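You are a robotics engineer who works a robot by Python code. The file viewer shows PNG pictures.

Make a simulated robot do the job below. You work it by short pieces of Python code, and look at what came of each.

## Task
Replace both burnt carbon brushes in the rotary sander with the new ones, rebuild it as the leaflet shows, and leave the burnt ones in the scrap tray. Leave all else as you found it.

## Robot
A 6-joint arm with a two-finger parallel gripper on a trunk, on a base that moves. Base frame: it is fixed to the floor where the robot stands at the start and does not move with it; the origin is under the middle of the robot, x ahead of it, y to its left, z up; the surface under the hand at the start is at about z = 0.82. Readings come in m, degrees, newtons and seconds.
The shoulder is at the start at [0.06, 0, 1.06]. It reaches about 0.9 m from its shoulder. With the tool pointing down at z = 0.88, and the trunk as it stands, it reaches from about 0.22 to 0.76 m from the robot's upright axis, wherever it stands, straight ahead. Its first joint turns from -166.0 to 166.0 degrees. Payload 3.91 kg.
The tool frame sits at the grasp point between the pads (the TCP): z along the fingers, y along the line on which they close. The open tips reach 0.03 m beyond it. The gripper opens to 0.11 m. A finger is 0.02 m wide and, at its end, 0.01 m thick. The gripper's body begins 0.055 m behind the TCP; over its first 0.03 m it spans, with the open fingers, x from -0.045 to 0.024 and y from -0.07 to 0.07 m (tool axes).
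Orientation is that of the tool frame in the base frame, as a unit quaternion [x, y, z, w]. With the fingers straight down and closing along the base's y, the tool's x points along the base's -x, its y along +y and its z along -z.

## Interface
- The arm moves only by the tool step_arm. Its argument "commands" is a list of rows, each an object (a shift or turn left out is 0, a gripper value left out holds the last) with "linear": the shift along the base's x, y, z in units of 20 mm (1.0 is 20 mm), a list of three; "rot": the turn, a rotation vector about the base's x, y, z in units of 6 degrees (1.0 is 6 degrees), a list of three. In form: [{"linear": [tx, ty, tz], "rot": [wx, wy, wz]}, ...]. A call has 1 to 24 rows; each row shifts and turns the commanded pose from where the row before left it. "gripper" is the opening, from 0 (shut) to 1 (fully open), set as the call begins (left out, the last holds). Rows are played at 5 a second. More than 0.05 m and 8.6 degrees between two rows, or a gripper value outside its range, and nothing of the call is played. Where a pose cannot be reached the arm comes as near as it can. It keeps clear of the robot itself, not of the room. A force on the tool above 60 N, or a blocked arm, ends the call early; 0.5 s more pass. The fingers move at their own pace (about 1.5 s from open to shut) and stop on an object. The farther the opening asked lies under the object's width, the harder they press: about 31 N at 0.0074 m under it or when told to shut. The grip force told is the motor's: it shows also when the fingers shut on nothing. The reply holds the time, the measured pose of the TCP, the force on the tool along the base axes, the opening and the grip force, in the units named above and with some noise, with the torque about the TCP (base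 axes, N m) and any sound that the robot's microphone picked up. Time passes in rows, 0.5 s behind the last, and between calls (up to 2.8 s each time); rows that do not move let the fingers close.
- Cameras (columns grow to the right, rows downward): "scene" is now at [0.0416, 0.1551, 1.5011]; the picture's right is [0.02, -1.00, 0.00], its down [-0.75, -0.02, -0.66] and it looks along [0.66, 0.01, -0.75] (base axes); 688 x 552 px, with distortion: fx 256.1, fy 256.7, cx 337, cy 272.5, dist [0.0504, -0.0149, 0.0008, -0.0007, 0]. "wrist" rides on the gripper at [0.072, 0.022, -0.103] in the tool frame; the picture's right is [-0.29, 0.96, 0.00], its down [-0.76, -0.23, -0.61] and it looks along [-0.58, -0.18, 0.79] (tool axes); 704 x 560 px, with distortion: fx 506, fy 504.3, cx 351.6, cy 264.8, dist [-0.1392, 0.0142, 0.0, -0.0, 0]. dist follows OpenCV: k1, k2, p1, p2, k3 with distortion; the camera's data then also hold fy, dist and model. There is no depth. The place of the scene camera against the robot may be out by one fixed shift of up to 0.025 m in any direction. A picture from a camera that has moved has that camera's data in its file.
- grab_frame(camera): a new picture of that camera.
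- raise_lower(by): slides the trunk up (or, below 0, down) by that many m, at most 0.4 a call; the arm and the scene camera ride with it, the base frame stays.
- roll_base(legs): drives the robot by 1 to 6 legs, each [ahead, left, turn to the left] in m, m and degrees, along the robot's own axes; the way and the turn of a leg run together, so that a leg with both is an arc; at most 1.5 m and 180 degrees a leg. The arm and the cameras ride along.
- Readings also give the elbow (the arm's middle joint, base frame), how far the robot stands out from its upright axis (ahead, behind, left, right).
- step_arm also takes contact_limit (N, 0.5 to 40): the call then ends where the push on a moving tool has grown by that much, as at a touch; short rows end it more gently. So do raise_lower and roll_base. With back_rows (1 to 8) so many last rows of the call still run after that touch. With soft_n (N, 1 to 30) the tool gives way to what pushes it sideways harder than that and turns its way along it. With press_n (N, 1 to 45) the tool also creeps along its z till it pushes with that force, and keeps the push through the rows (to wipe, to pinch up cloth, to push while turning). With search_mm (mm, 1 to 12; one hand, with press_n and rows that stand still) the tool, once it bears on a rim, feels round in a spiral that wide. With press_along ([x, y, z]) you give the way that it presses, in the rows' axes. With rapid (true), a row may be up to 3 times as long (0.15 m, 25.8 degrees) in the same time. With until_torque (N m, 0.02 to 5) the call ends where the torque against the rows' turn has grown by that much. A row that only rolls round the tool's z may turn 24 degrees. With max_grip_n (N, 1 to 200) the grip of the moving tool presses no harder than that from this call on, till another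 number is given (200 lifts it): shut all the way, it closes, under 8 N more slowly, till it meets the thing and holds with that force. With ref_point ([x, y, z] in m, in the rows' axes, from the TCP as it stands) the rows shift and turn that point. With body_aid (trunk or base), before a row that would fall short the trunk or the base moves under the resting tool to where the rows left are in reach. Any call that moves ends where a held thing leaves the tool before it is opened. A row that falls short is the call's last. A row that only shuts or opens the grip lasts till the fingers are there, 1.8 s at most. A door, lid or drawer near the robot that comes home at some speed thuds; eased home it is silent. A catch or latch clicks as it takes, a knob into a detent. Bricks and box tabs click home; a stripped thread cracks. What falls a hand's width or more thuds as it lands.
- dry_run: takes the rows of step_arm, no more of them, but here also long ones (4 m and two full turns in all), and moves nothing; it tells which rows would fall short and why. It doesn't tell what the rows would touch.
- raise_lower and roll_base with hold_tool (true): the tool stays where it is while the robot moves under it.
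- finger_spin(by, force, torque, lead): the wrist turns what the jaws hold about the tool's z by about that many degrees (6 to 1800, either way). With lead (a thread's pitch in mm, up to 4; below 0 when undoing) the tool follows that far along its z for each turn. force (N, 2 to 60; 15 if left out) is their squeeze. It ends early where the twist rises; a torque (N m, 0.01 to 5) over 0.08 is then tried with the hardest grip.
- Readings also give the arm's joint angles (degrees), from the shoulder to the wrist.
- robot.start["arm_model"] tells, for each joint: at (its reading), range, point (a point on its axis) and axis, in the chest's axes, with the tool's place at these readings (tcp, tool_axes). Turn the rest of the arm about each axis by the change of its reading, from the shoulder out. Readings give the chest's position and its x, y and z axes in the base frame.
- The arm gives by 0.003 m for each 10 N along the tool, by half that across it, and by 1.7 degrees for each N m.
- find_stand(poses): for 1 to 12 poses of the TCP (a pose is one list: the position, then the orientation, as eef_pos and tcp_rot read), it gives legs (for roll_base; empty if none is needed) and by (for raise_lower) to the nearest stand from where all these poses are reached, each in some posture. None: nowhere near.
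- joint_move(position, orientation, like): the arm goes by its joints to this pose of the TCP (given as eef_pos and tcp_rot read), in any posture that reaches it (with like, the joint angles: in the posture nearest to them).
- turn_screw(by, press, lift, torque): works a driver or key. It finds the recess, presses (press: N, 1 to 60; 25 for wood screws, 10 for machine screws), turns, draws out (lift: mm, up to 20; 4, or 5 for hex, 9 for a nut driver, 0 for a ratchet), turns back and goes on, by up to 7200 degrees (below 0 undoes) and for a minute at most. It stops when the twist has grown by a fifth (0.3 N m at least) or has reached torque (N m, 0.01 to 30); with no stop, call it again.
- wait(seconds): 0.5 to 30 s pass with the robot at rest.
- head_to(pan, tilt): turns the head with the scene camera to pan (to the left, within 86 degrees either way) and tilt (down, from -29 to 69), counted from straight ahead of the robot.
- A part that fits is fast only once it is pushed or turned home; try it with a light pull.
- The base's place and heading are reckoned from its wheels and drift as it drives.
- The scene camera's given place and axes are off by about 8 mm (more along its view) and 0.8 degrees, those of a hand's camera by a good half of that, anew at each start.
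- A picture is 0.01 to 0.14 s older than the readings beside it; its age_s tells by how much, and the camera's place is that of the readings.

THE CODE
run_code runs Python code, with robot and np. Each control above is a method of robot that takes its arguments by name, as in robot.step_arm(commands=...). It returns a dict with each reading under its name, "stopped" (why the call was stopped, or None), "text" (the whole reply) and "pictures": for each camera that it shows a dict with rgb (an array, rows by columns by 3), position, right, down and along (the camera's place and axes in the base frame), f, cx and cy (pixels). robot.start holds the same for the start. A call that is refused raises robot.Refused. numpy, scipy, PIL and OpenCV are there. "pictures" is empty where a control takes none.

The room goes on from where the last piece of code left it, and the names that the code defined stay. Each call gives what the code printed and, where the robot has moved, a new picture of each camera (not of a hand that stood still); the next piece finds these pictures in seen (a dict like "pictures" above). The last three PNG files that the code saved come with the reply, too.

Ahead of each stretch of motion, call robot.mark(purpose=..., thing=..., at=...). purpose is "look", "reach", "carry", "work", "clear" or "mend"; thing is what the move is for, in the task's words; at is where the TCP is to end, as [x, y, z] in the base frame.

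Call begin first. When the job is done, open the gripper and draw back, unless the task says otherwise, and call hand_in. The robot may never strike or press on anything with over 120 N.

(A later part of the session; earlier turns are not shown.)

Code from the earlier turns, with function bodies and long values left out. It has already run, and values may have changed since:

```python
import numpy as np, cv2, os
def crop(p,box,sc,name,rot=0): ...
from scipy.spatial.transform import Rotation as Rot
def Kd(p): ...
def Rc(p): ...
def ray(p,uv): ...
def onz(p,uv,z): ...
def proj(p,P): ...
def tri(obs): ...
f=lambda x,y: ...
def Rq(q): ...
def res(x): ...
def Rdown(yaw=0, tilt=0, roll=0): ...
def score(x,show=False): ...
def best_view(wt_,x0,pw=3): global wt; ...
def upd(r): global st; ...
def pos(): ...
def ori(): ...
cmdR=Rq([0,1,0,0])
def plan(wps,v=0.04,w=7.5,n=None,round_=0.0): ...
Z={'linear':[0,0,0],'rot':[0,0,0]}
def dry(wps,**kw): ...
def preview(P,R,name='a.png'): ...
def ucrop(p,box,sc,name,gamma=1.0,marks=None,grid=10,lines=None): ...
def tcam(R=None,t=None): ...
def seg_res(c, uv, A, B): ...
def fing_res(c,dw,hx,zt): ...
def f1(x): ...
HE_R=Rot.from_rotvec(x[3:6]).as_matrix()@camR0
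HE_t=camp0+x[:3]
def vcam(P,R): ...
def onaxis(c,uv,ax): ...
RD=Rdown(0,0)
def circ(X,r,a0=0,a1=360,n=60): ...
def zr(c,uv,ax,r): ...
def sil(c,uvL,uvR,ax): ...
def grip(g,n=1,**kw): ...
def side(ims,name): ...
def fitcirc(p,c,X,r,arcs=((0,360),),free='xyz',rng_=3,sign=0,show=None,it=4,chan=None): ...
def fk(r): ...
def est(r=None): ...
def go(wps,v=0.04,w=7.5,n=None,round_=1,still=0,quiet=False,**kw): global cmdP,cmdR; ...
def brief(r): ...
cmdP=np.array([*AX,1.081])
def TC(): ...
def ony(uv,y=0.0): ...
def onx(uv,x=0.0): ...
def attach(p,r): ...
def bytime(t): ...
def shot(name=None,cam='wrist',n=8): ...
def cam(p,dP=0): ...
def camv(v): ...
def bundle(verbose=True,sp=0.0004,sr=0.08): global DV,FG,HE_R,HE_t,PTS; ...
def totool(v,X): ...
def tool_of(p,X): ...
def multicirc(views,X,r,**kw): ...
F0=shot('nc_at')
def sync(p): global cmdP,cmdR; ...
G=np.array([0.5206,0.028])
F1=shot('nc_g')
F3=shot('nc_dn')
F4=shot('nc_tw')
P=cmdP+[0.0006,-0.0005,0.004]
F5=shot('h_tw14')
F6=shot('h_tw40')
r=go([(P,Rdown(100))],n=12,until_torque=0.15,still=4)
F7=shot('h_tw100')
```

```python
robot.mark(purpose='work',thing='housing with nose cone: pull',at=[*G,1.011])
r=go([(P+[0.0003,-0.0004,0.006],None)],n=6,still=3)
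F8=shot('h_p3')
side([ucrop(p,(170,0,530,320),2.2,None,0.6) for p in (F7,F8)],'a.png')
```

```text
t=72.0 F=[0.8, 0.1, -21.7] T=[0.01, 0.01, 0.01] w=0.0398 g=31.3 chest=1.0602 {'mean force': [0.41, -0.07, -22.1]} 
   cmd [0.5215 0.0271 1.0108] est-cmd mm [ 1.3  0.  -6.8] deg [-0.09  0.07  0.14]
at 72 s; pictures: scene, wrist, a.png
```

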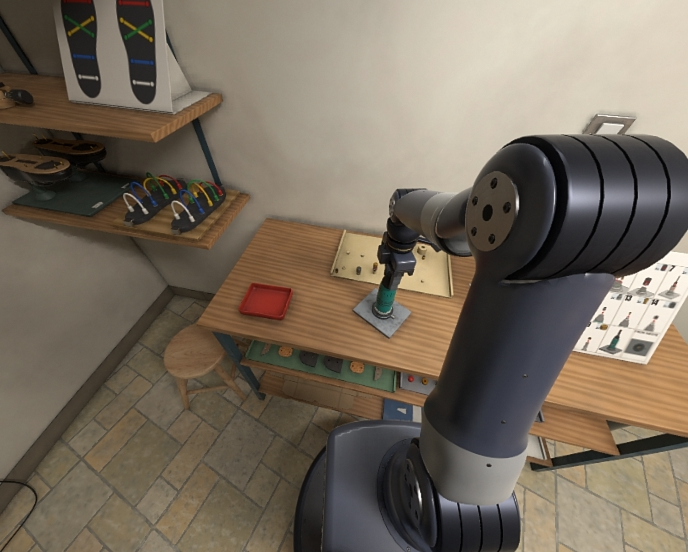

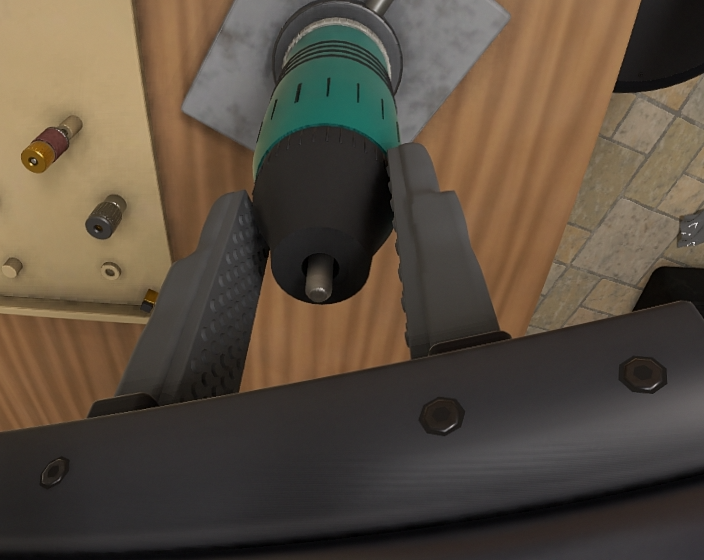

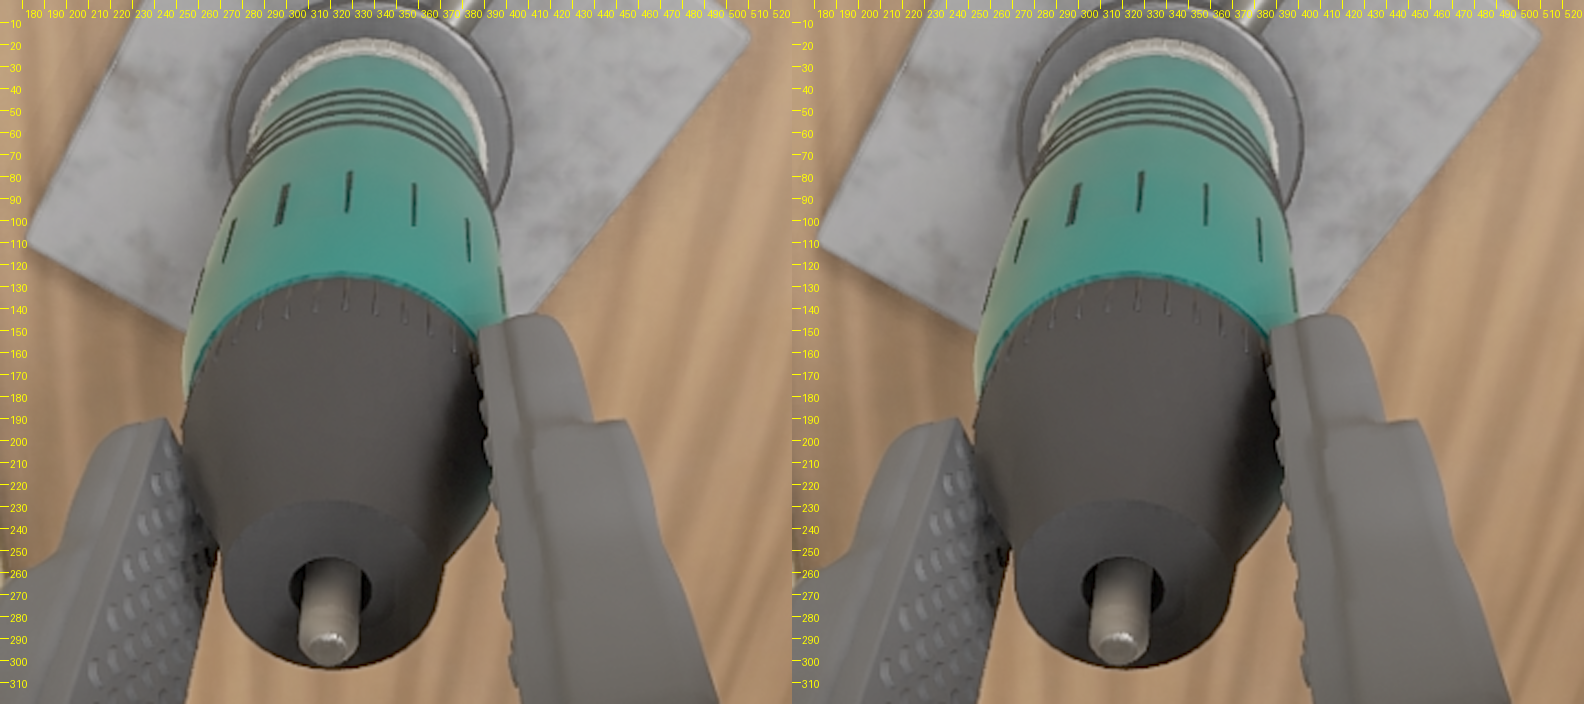

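```python
robot.mark(purpose='work',thing='housing with nose cone: unscrew',at=[*G,1.005])
P2=np.array([0.5215,0.0271,1.0050])
r=go([(P2,None)],n=3,still=5)
F9=shot('h_100b')
r=go([(P2,Rdown(170))],n=10,until_torque=0.2,still=5)
print(r['tcp_rot'],r['joint angles'])
F10=shot('h_170')
side([ucrop(p,(230,0,430,130),4,None,0.7) for p in (F9,F10)],'a.png')
for p in (F1,F3,F5,F6,F7,F9,F10):
    q=dict(p); c=tcam(HE_R@np.eye(3),HE_t); Rf=Rq([0,1,0,0]); c=vcam([0,0,0],Rf)
    a=fitcirc(p,c,[0,0,-0.161],0.032,[(100,300)],'xyz',rng_=5); print(p['estP'].round(4),a)
```

```text
t=73.6 F=[0.0, -2.1, -4.2] T=[-0.02, -0.01, 0.06] w=0.0399 g=30.8 chest=1.0596 {'mean force': [-0.53, -1.95, -5.95]} 
   cmd [0.5215 0.0271 1.005 ] est-cmd mm [ 1.   0.6 -1.3] deg [-0.01  0.16  0.23]
t=76.7 F=[2.5, 0.5, -3.9] T=[0.0, 0.01, 0.0] w=0.0399 g=31.1 chest=1.0596 {'mean force': [2.87, 1.08, -4.41]} 
   cmd [0.5215 0.0271 1.005 ] est-cmd mm [ 1.4  1.  -0.9] deg [-0.12 -0.1   0.24]
[0.996, -0.085, 0.001, 0.001] [-3.7, 27.6, 0.0, 91.0, -0.1, 61.2, -166.4]
[0.5215 0.0277 1.0032] (array([-0.0002, -0.0011, -0.1591,  0.032 ]), 0.22032309367685546, 43)
[0.5225 0.0286 1.0034] (array([ 0.0002, -0.001 , -0.159 ,  0.032 ]), 0.222159237812113, 43)
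[0.5222 0.0286 1.0036] (array([-0.0014,  0.0004, -0.1501,  0.032 ]), 0.28845954971466686, 37)
[0.5226 0.0285 1.0031] (array([-0.001 , -0.0003, -0.1537,  0.032 ]), 0.2940256265296409, 39)
[0.5235 0.028  1.0038] (array([-0.0006, -0.0002, -0.1564,  0.032 ]), 0.18166066332874048, 38)
[0.5223 0.0277 1.0034] (array([-0.0007, -0.0003, -0.1561,  0.032 ]), 0.20731929495878088, 38)
[0.5228 0.0281 1.0038] (array([ 0.0009,  0.    , -0.1568,  0.032 ]), 0.1996713738205812, 40)
at 77 s; pictures: scene, wrist, a.png
```

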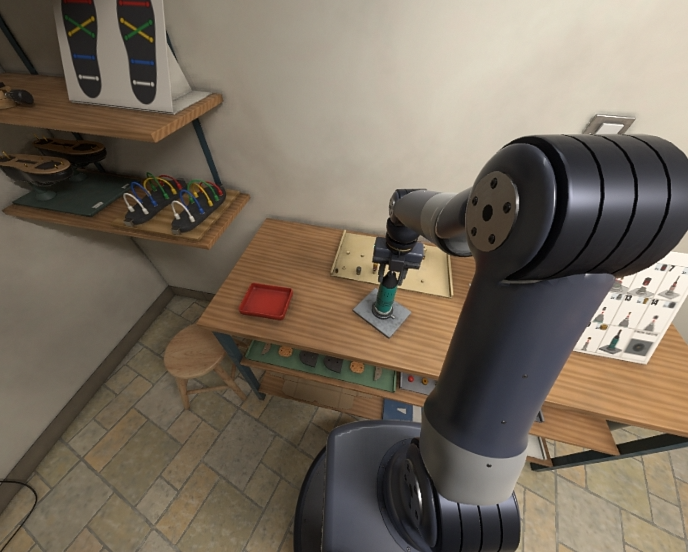

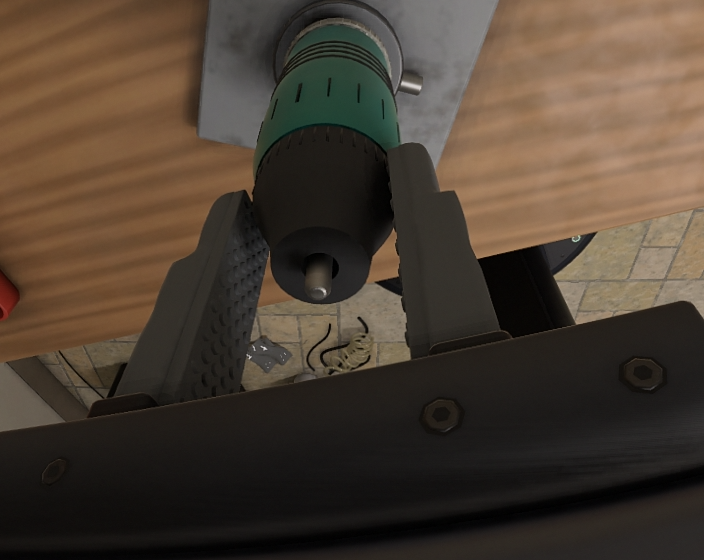

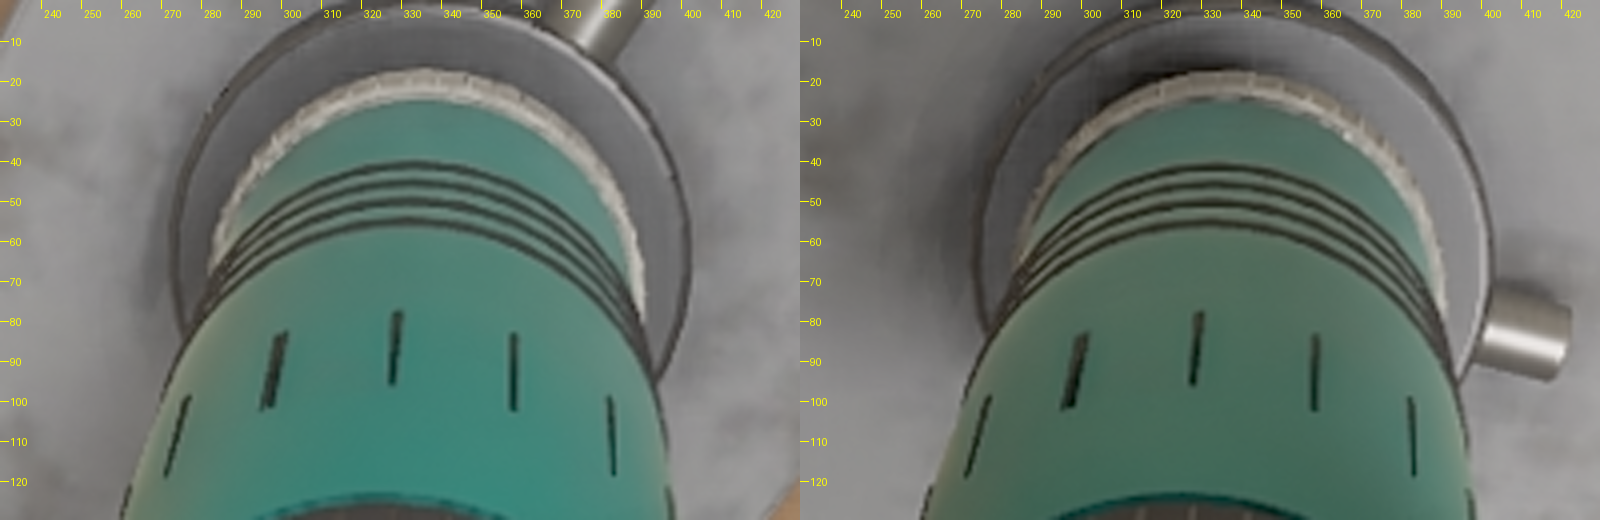

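```python
c=vcam([0,0,0],Rq([0,1,0,0])); ims=[]
for p,yw in ((F3,0),(F4,10),(F5,14),(F6,40),(F7,100),(F9,100),(F10,170)):
    a=fitcirc(p,c,[0,0,0.0018],0.0117,[(0,360)],'xy',rng_=4)[0]
    b=fitcirc(p,c,[0,0,0.0115],0.0022,[(0,360)],'yz',rng_=3,sign=-1)
    print(yw,(a[:2]*1e3).round(2),(b[0]*1e3).round(2),b[1],proj(c,b[0][:3]).round(1))
    ims.append(ucrop(p,(298,245,342,310),5,None,0.6))
side(ims,'a.png')
side([ucrop(p,(305,8,365,34),12,None,0.8) for p in (F1,F10)],'b.png')
```

```text
0 [0.14 0.26] [ 0.    0.32 12.21  2.2 ] 0.510768627185247 [317.3 296.2]
10 [0.2  0.27] [ 0.    0.37 12.35  2.2 ] 0.4819796403101482 [317.5 296.6]
14 [0.21 0.31] [ 0.    0.53 12.31  2.2 ] 0.5011262916400202 [318.2 296.3]
40 [0.22 0.31] [ 0.    0.49 12.2   2.2 ] 0.49754019347043626 [318.1 296. ]
100 [0.2 0.2] [ 0.    0.53 11.86  2.2 ] 0.20523415011179477 [318.3 295. ]
100 [0.14 0.24] [ 0.    0.25 11.71  2.2 ] 0.2021606923479251 [317.2 294.8]
170 [0.07 0.21] [ 0.   -0.06 10.9   2.2 ] 0.19289171926275006 [316.1 292.7]
at 77 s; pictures: a.png, b.png
```

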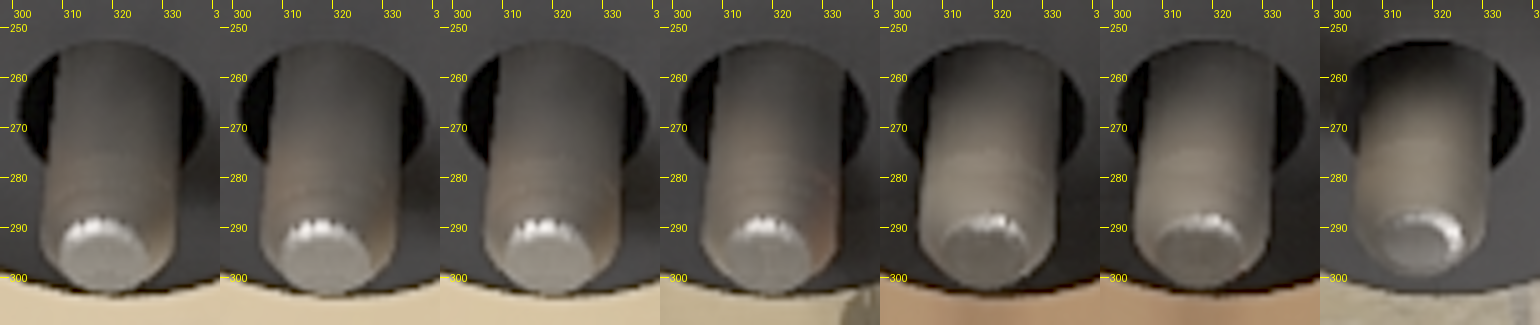

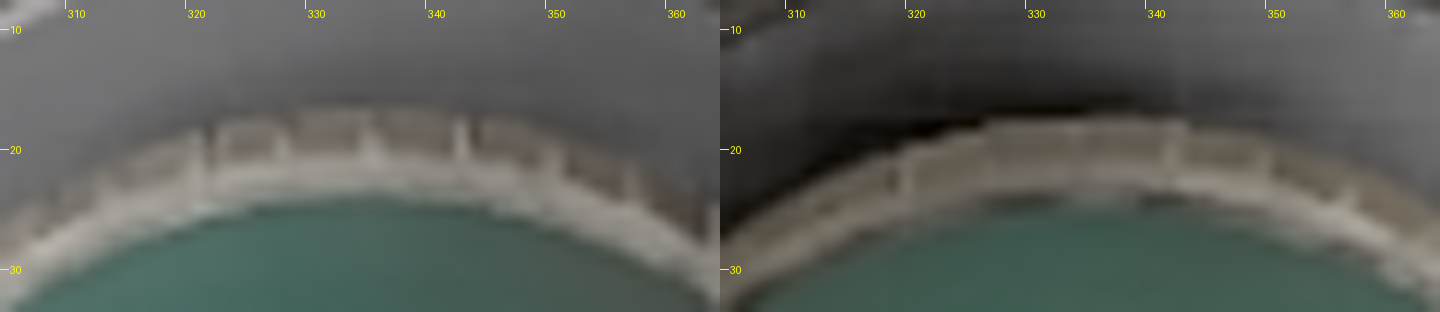

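```python
def roll(deg,dz=0.0,step=20,still=0,dxy=(0,0),quiet=False,**kw):
    """pure turn about the vertical, with an optional rise"""
    global cmdP,cmdR
    n=max(1,int(np.ceil(abs(deg)/step)))
    rows=[dict(linear=[dxy[0]/n/0.02,dxy[1]/n/0.02,dz/n/0.02],rot=[0,0,deg/n/6]) for _ in range(n)]+[Z]*still
    r=upd(robot.step_arm(commands=rows,**kw))
    if r['stopped']: cmdP,cmdR=est(),ori()
    else: cmdP=cmdP+[dxy[0],dxy[1],dz]; cmdR=Rot.from_euler('z',deg,degrees=True).as_matrix()@cmdR
    if not quiet: brief(r); print('   cmd',cmdP,'est-cmd',((est()-cmdP)*1e3).round(1),'yaw',round(yaw(),1),'J7',r['joint angles'][6])
    return r
def yaw(R=None):
    R=ori() if R is None else R; return float(np.degrees(np.arctan2(-R[0,1],R[1,1])))
robot.mark(purpose='reach',thing='housing: new grip for the next stroke',at=[*G,0.967])
r=go([(cmdP+[0,0,-0.0017],None)],n=1,gripper=0.54,still=1)
r=roll(-170,still=1)
F11=shot('h_back0')
c=vcam([0,0,0],Rq([0,1,0,0])); ims=[]
for p in (F0,F11):
    a=fitcirc(p,c,[0,0.0005,0.0018],0.0117,[(0,360)],'xy',rng_=6)[0]
    b=fitcirc(p,c,[a[0],a[1],0.012],0.0022,[(0,360)],'yz',rng_=4,sign=-1)
    print(p['estP'],(a[:2]*1e3).round(2),(b[0]*1e3).round(2),b[1],proj(c,b[0][:3]).round(1))
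    ims.append(ucrop(p,(265,220,385,315),6,None,0.6))
side(ims,'a.png')
side([ucrop(p,(300,4,370,40),10,None,0.8) for p in (F0,F11)],'b.png')
```

```text
t=77.4 F=[0.1, 0.4, -0.2] T=[0.01, -0.02, -0.01] w=0.0597 g=0.1 chest=1.0597  
   cmd [0.5215 0.0271 1.0033] est-cmd mm [-0.2  0.6  0.3] deg [-0.12 -0.1   0.24]
t=79.8 F=[-1.1, 0.4, 0.0] T=[-0.03, -0.01, -0.03] w=0.0597 g=0.1 chest=1.0596  
   cmd [0.5215 0.0271 1.0033] est-cmd [ 0.3  0.5 -0.2] yaw 0.1 J7 3.2
[0.5202 0.0265 1.0032] [0.73 1.21] [ 0.73  1.18 12.16  2.2 ] 0.315570486423175 [322.1 297.6]
[0.5218 0.0272 1.0029] [0.54 0.34] [ 0.54  0.51 10.93  2.2 ] 0.3013436874118406 [319.3 293.9]
at 80 s; pictures: scene, wrist, a.png, b.png
```

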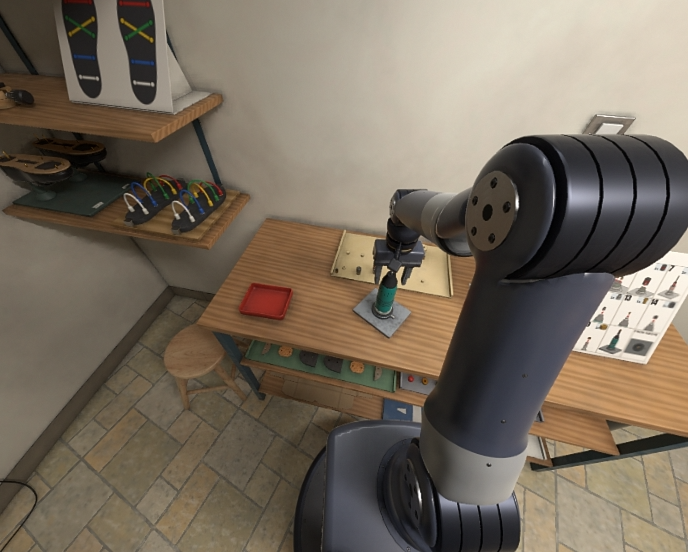

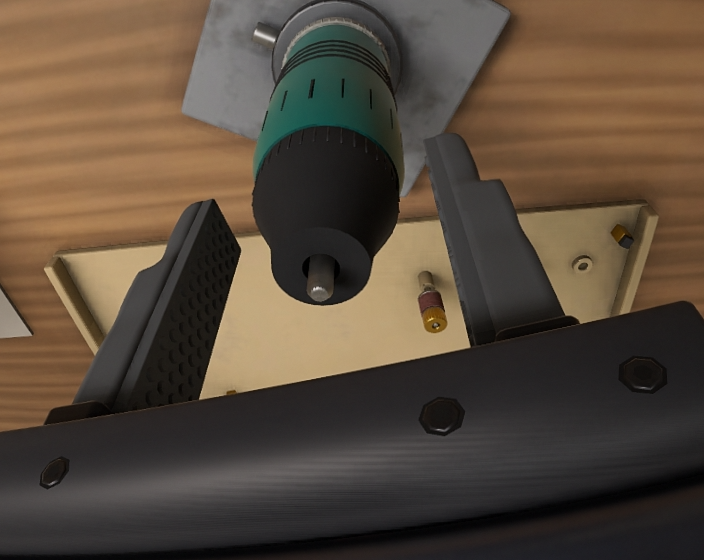

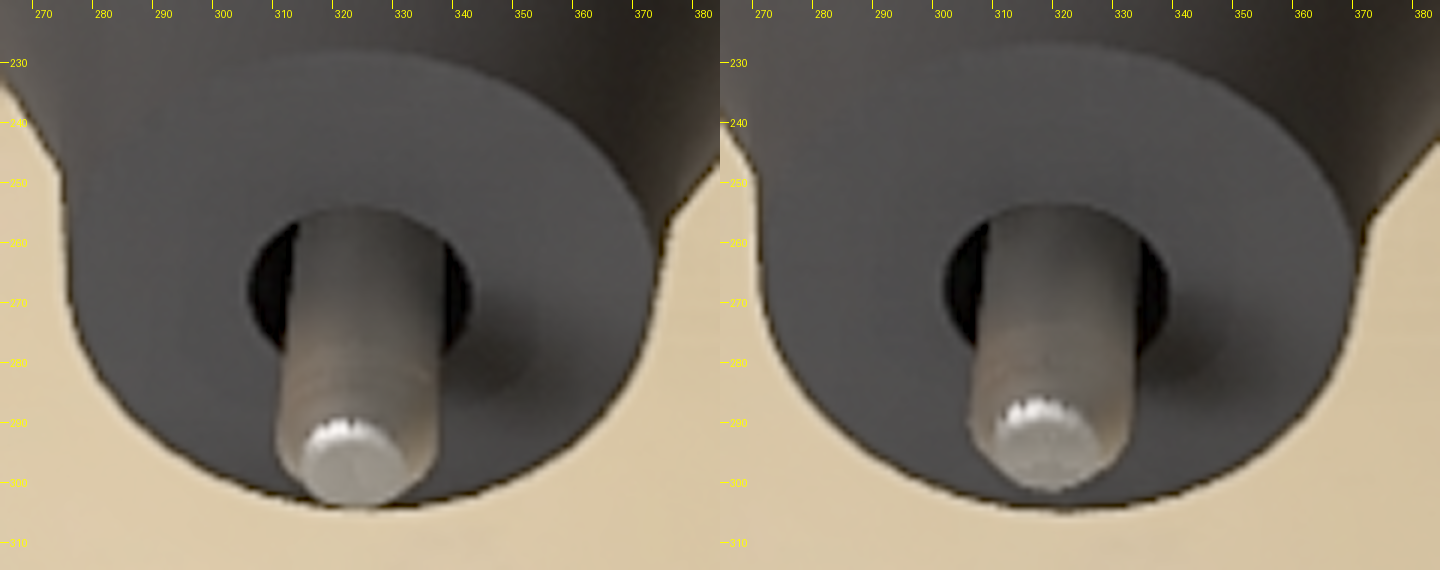

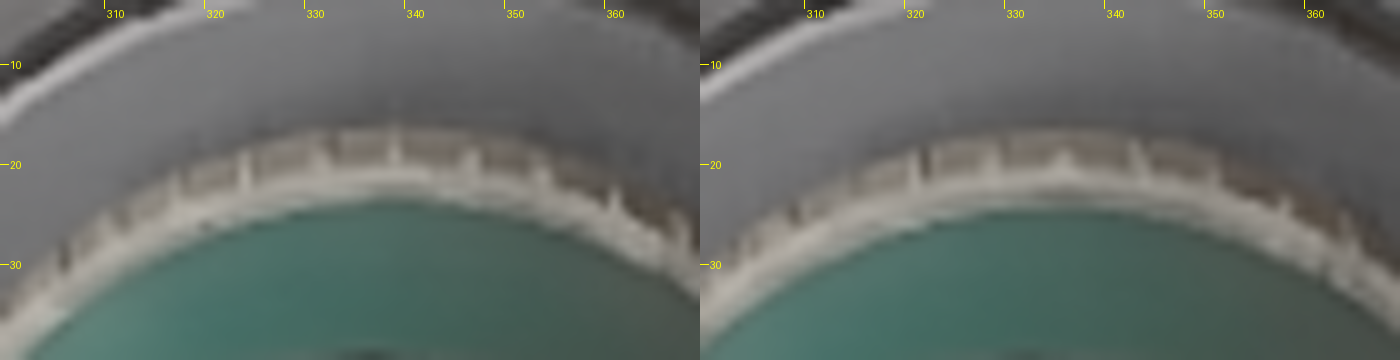

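```python
TURN=170.0
r=roll(-160,dz=0.967-cmdP[2],still=1)
r=grip(0,3)
robot.mark(purpose='work',thing='housing with nose cone: unscrew',at=[*G,0.971])
r=roll(160,dz=0.0018+0.002*160/360,step=14,still=4,until_torque=0.25); TURN+=160
F12=shot('h_330')
ucrop(F12,(240,0,420,140),6,'a.png',0.8)
```

```text
Traceback (most recent call last):
  File "code51", line 3, in <module>
    r=roll(-160,dz=0.967-cmdP[2],still=1)
  File "code50", line 7, in roll
    r=upd(robot.step_arm(commands=rows,**kw))
          ~~~~~~~~~~~~~~^^^^^^^^^^^^^^^^^^^^
Refused: row 1 steps farther than a row can; nothing moved
at 80 s; pictures: scene, wrist
```

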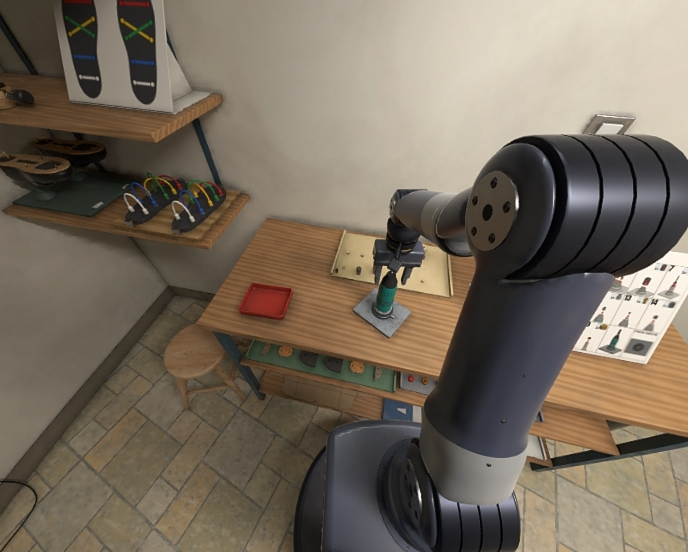

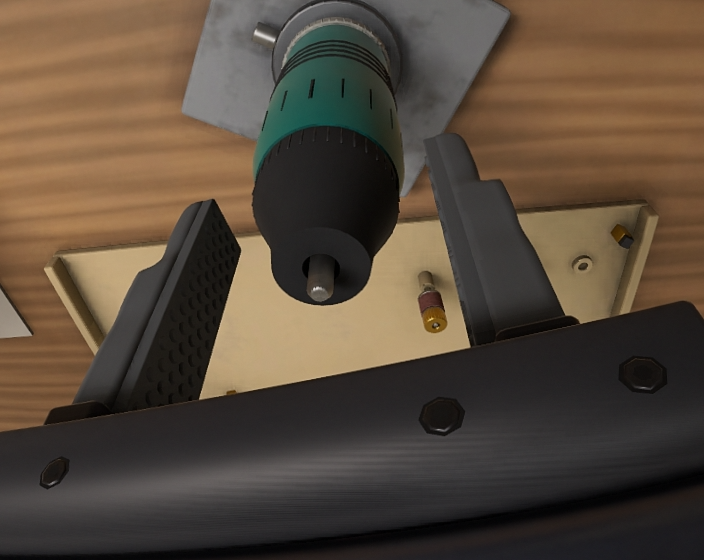

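```python
def roll(deg,dz=0.0,step=20,still=0,dxy=(0,0),quiet=False,ns=None,**kw):
    """turn about the vertical; any shift rides on the first (slow) rows"""
    global cmdP,cmdR
    d=np.array([dxy[0],dxy[1],dz]); rows=[]; left=deg
    if np.any(d):
        ns=ns or max(1,int(np.ceil(np.linalg.norm(d)/0.013))); a=np.sign(deg)*min(8.4,abs(deg)/ns)
        rows+=[dict(linear=(d/ns/0.02).tolist(),rot=[0,0,float(a/6)])]*ns; left-=a*ns
    if abs(left)>1e-6:
        n=int(np.ceil(abs(left)/step)); rows+=[dict(linear=[0,0,0],rot=[0,0,float(left/n/6)])]*n
    r=upd(robot.step_arm(commands=rows+[Z]*still,**kw))
    if r['stopped']: cmdP,cmdR=est(),ori()
    else: cmdP=cmdP+d; cmdR=Rot.from_euler('z',deg,degrees=True).as_matrix()@cmdR
    if not quiet: brief(r); print('   cmd',cmdP,'est-cmd',((est()-cmdP)*1e3).round(1),'yaw',round(yaw(),1),'J7',r['joint angles'][6])
    return r
TURN=170.0
r=roll(-160,dz=0.967-cmdP[2],still=1)
r=grip(0,3)
robot.mark(purpose='work',thing='housing with nose cone: unscrew',at=[*G,0.971])
r=roll(160,dz=0.0026,step=14,still=4,until_torque=0.25); TURN+=160
F12=shot('h_330')
ucrop(F12,(240,0,420,140),6,'a.png',0.8)
```

```text
t=82.5 F=[1.2, -0.7, -0.1] T=[0.0, -0.06, 0.03] w=0.0597 g=0.1 chest=1.0596  
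   cmd [0.5215 0.0271 0.967 ] est-cmd [0.1 0.9 0.2] yaw -160.0 J7 163.9
t=83.6 F=[-1.8, 1.6, 0.0] T=[-0.04, -0.03, -0.04] w=0.046 g=31.3 chest=1.0596 {'mean force': [-1.01, 0.32, 0.21]} 
t=86.9 F=[2.7, 0.9, -7.0] T=[-0.06, 0.04, -0.04] w=0.046 g=30.9 chest=1.0596 {'mean force': [3.54, 1.62, -6.4]} 
   cmd [0.5215 0.0271 0.9696] est-cmd [ 1.4  1.  -2.7] yaw 0.3 J7 3.1
at 87 s; pictures: scene, wrist, a.png
```

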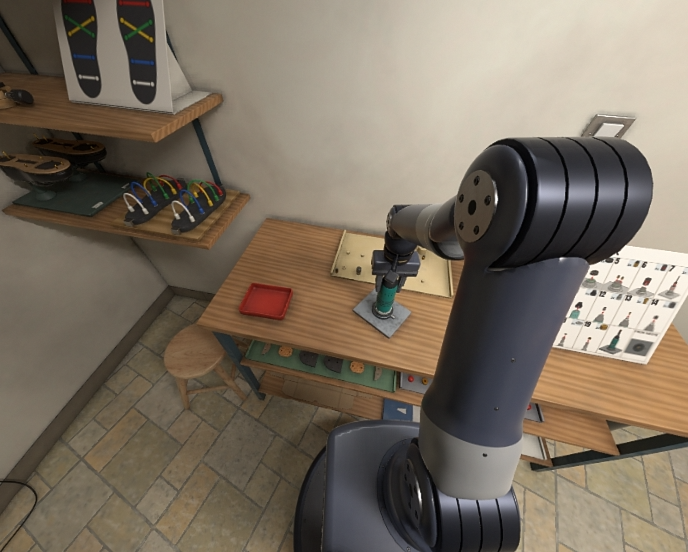

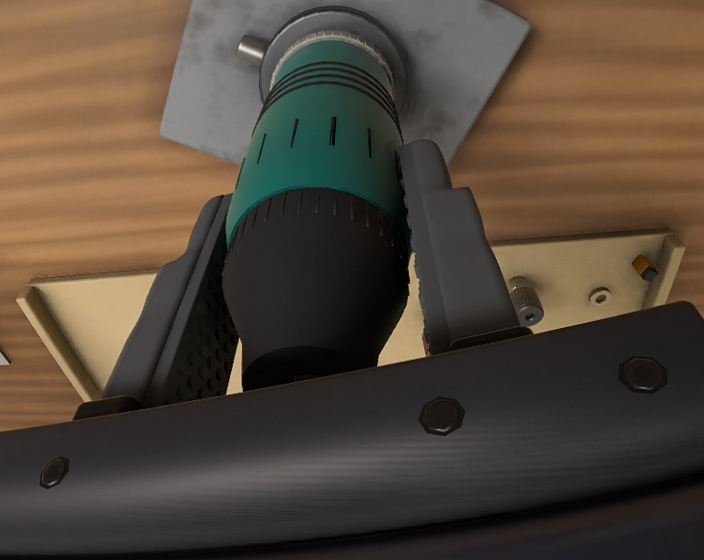

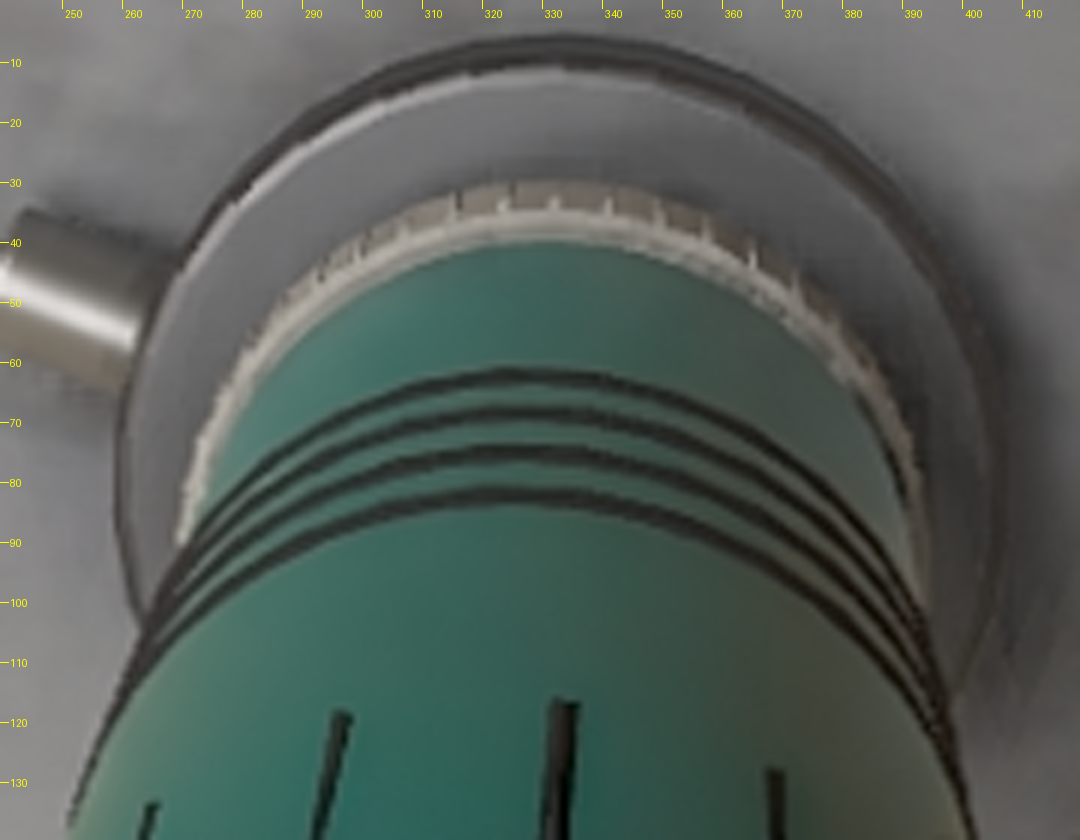

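```python
r=roll(168,dz=0.0,step=14,still=4,until_torque=0.25); TURN+=168
F13=shot('h_498')
ucrop(F13,(240,0,420,140),6,'a.png',0.8)
```

```text
t=90.2 F=[-0.6, 3.6, -3.0] T=[-0.03, 0.24, -0.03] w=0.046 g=31.4 chest=1.0596 {'mean force': [-0.99, 3.86, -3.12]} 
   cmd [0.5215 0.0271 0.9696] est-cmd [-0.3  1.8 -1.1] yaw 168.2 J7 -164.4
at 90 s; pictures: scene, wrist, a.png
```

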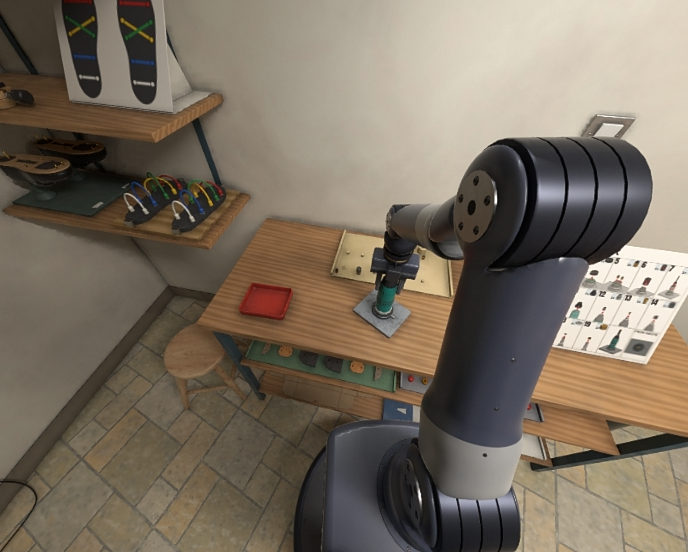

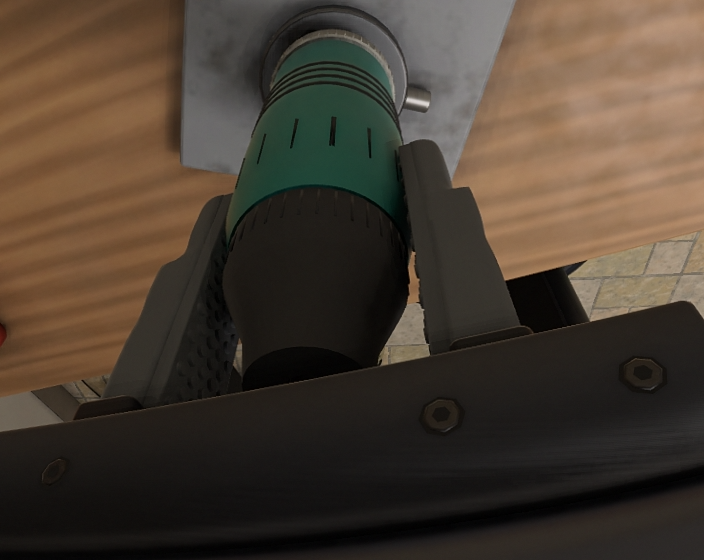

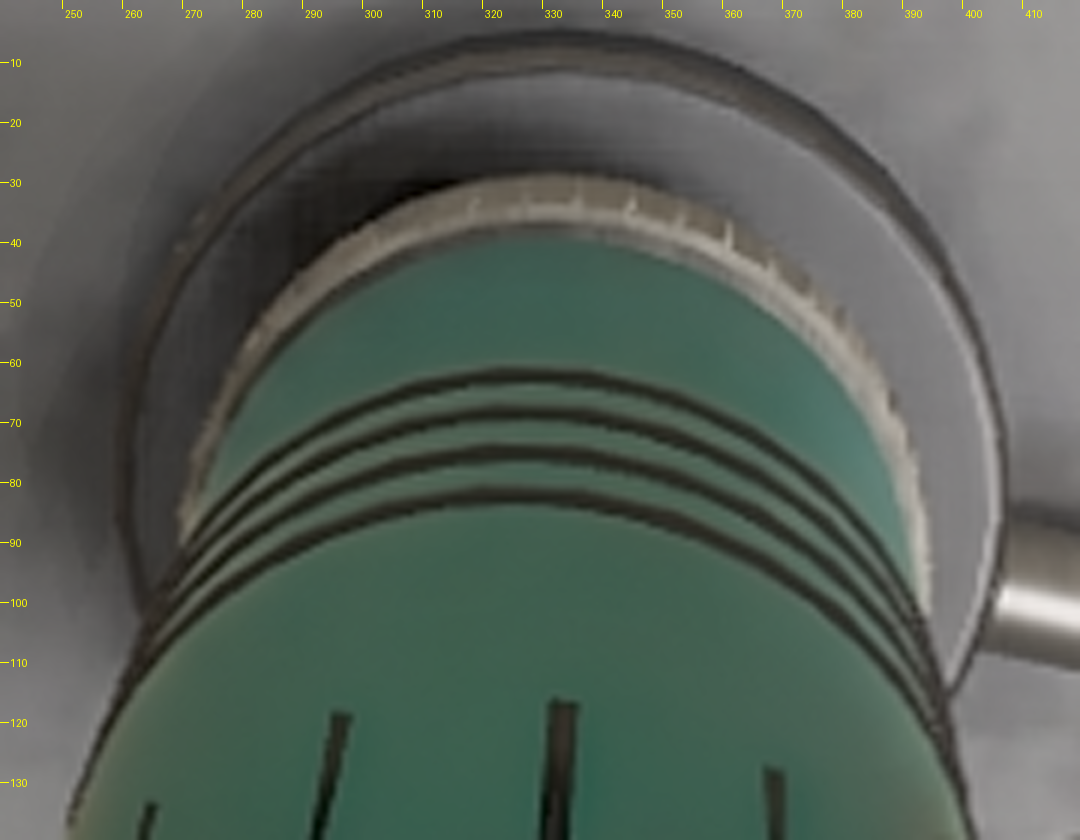

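```python
r=go([(cmdP+[0,0.0006,0.002],None)],n=2,still=3)
```

```text
t=91.3 F=[-2.1, 2.0, -8.1] T=[0.0, 0.2, 0.04] w=0.046 g=30.7 chest=1.0596 {'mean force': [-1.45, 1.96, -8.79]} 
   cmd [0.5215 0.0277 0.9716] est-cmd mm [-0.2  1.  -3.2] deg [-0.19  0.37  0.07]
at 91 s; pictures: scene, wrist
```

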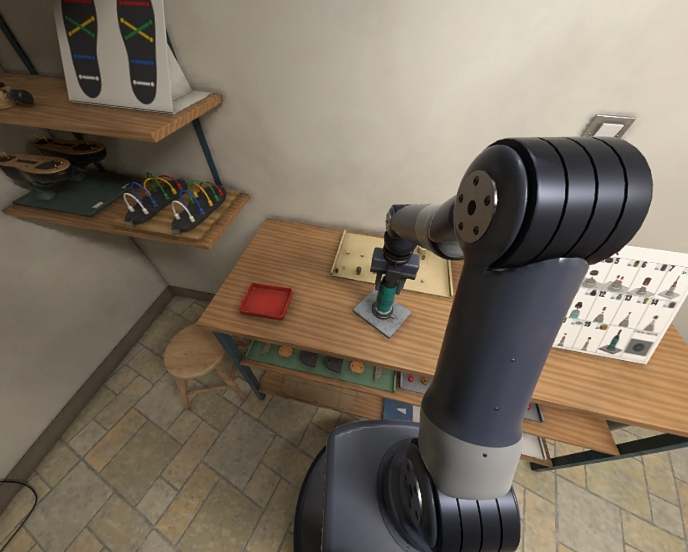

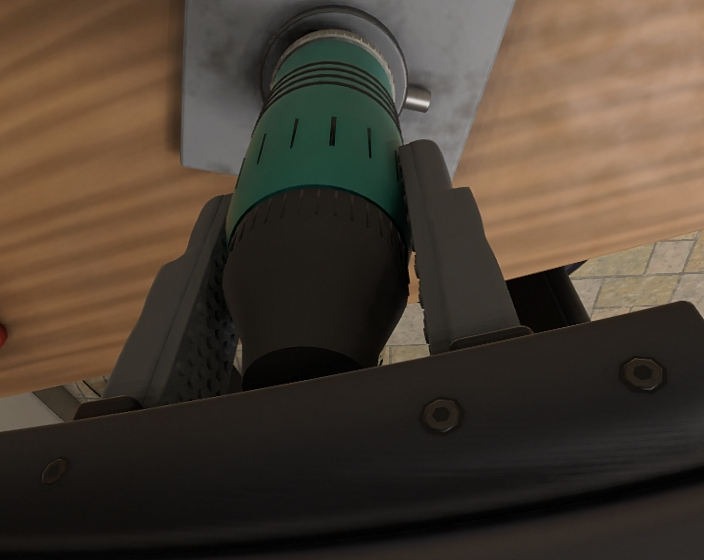

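```python
robot.mark(purpose='work',thing='housing with nose cone: unscrew',at=[0.522,0.0275,0.972])
r=go([([0.522,0.0275,0.9685],None)],n=1,gripper=0.54,still=1)
r=roll(-328,step=22,still=1)
r=grip(0,3)
r=roll(160,dz=0.0028,step=14,still=4,until_torque=0.25); TURN+=160
F14=shot('h_658')
ucrop(F14,(240,0,420,140),6,'a.png',0.8)
```

```text
t=92.6 F=[-0.9, 0.5, 0.6] T=[-0.01, -0.02, 0.0] w=0.0597 g=0.1 chest=1.0596  
   cmd [0.522  0.0275 0.9685] est-cmd mm [ 0.2  0.6 -0.7] deg [-0.22  0.14  0.18]
t=96.3 F=[0.5, -0.4, 0.7] T=[0.01, 0.0, 0.0] w=0.0597 g=0.1 chest=1.0596  
   cmd [0.522  0.0275 0.9685] est-cmd [ 0.1  1.4 -0.7] yaw -160.0 J7 164.2
t=97.4 F=[1.0, -2.1, 1.7] T=[0.04, -0.06, 0.0] w=0.0456 g=30.6 chest=1.0597 {'mean force': [0.2, -1.37, 1.09]} 
t=100.7 F=[0.7, -1.9, -4.6] T=[-0.01, -0.03, 0.03] w=0.0455 g=30.8 chest=1.0596 {'mean force': [0.88, -1.87, -4.07]} 
   cmd [0.522  0.0275 0.9713] est-cmd [ 0.4  0.7 -1.8] yaw 0.0 J7 3.2
at 101 s; pictures: scene, wrist, a.png
```

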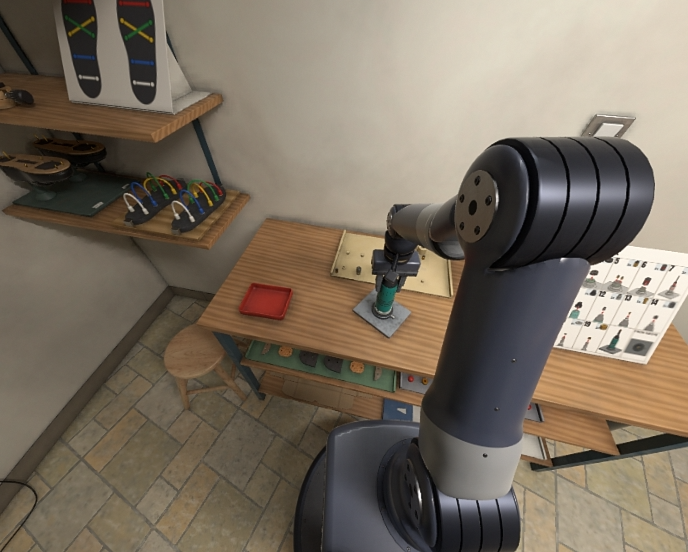

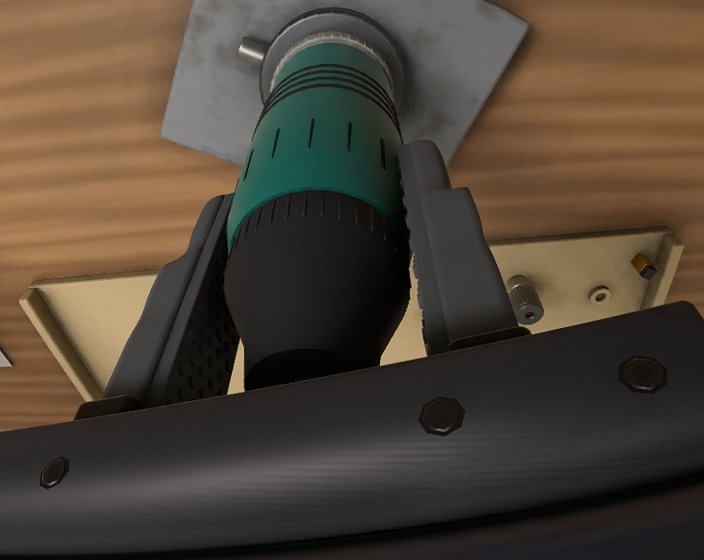

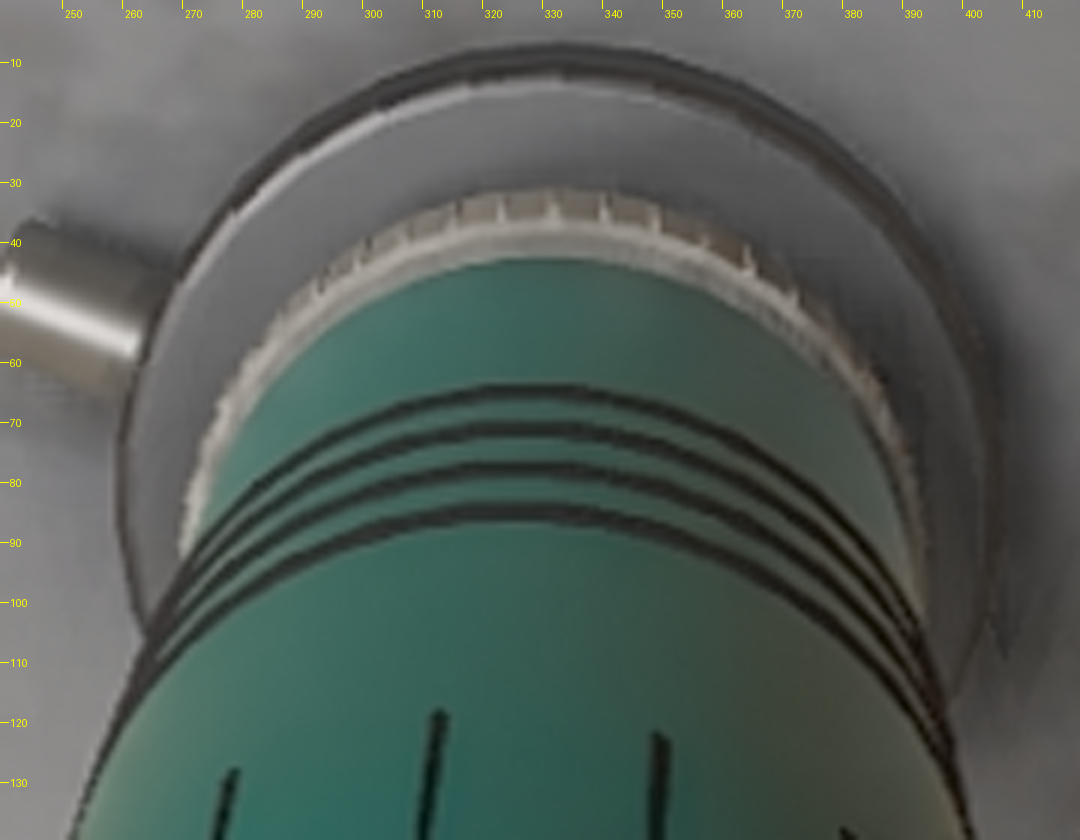

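```python
r=roll(100,dz=0.0012,step=14,still=3,until_torque=0.25); TURN+=100
F15=shot('h_758')
if r['mean force'][2]<-3:
    r=roll(68,dz=0.0004,step=14,still=3,until_torque=0.25); TURN+=68
    F15=shot('h_826')
print(TURN)
ucrop(F15,(240,0,420,140),6,'a.png',0.8)
```

```text
t=103.0 F=[-0.1, -0.8, -0.6] T=[0.0, 0.03, 0.02] w=0.0454 g=30.9 chest=1.0596 {'mean force': [0.0, 0.3, -0.81]} 
   cmd [0.522  0.0275 0.9725] est-cmd [-0.5  1.6 -0.9] yaw 99.8 J7 -96.0
758.0
at 103 s; pictures: scene, wrist, a.png
```

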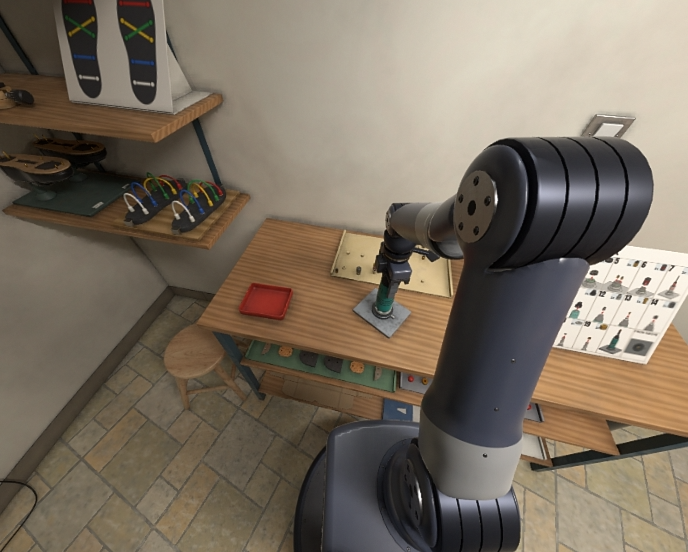

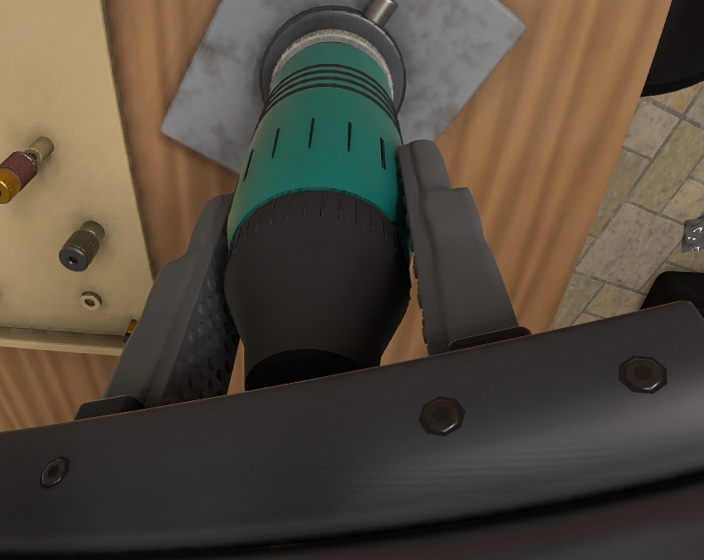

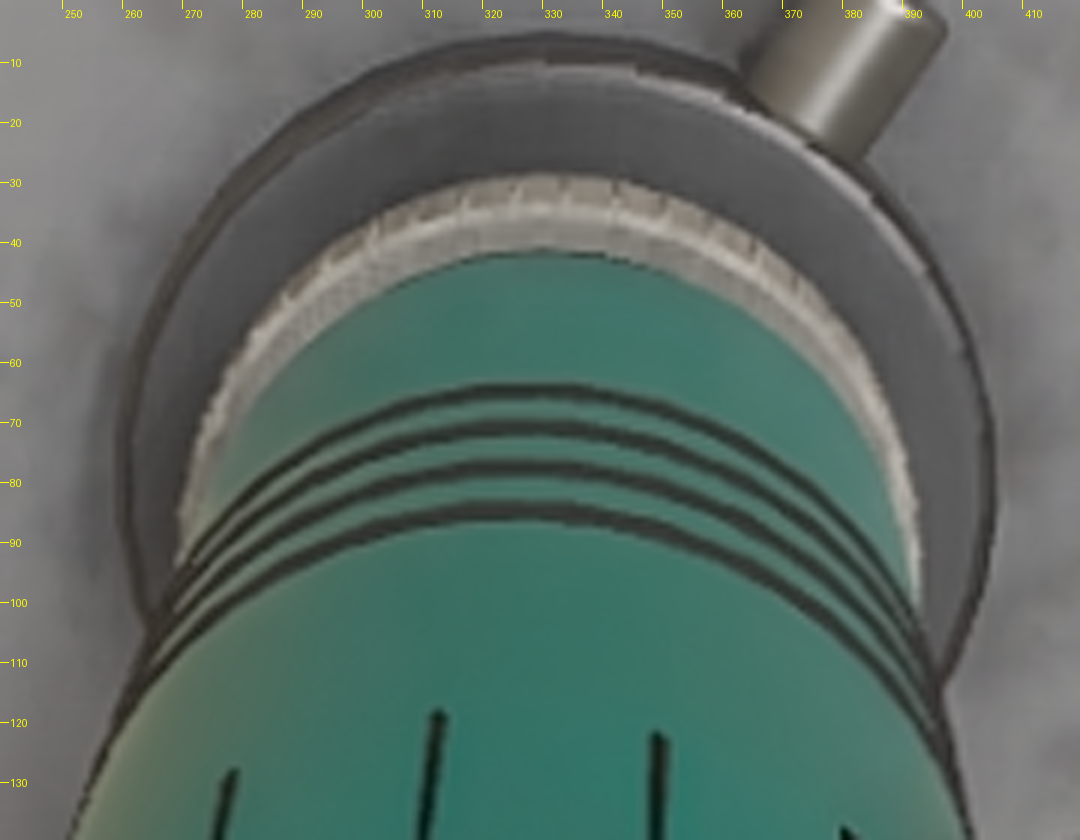

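```python
HOUS=dict(freeP=F15['estP'].copy(),freeCmd=cmdP.copy())
robot.mark(purpose='work',thing='housing with nose cone and bearing: lift off',at=[0.522,0.0275,1.15])
r=go([(cmdP+[0,0,0.06],None)],n=12,contact_limit=4)
F16=shot('h_up1')
if not r['stopped']:
    r=go([(cmdP+[0,0,0.115],None)],n=23,contact_limit=4)
F17=shot('h_up2')
side([ucrop(p,(230,0,440,130),4,None,0.7) for p in (F16,F17)],'a.png')
S2=shot(cam='scene'); crop(S2,(340,190,450,345),7,'b.png')
```

```text
t=105.9 F=[-0.4, -0.1, -1.3] T=[0.03, 0.02, 0.02] w=0.0454 g=30.6 chest=1.0596  
   cmd [0.522  0.0275 1.0325] est-cmd mm [-0.1  1.2 -0.5] deg [-0.12  0.4  -0.18]
t=111.0 F=[0.6, 0.1, -0.7] T=[0.02, 0.03, 0.01] w=0.0456 g=30.2 chest=1.0596  
   cmd [0.522  0.0275 1.1475] est-cmd mm [-0.3  1.9 -0.8] deg [-0.12  0.4  -0.18]
at 111 s; pictures: scene, wrist, a.png, b.png
```

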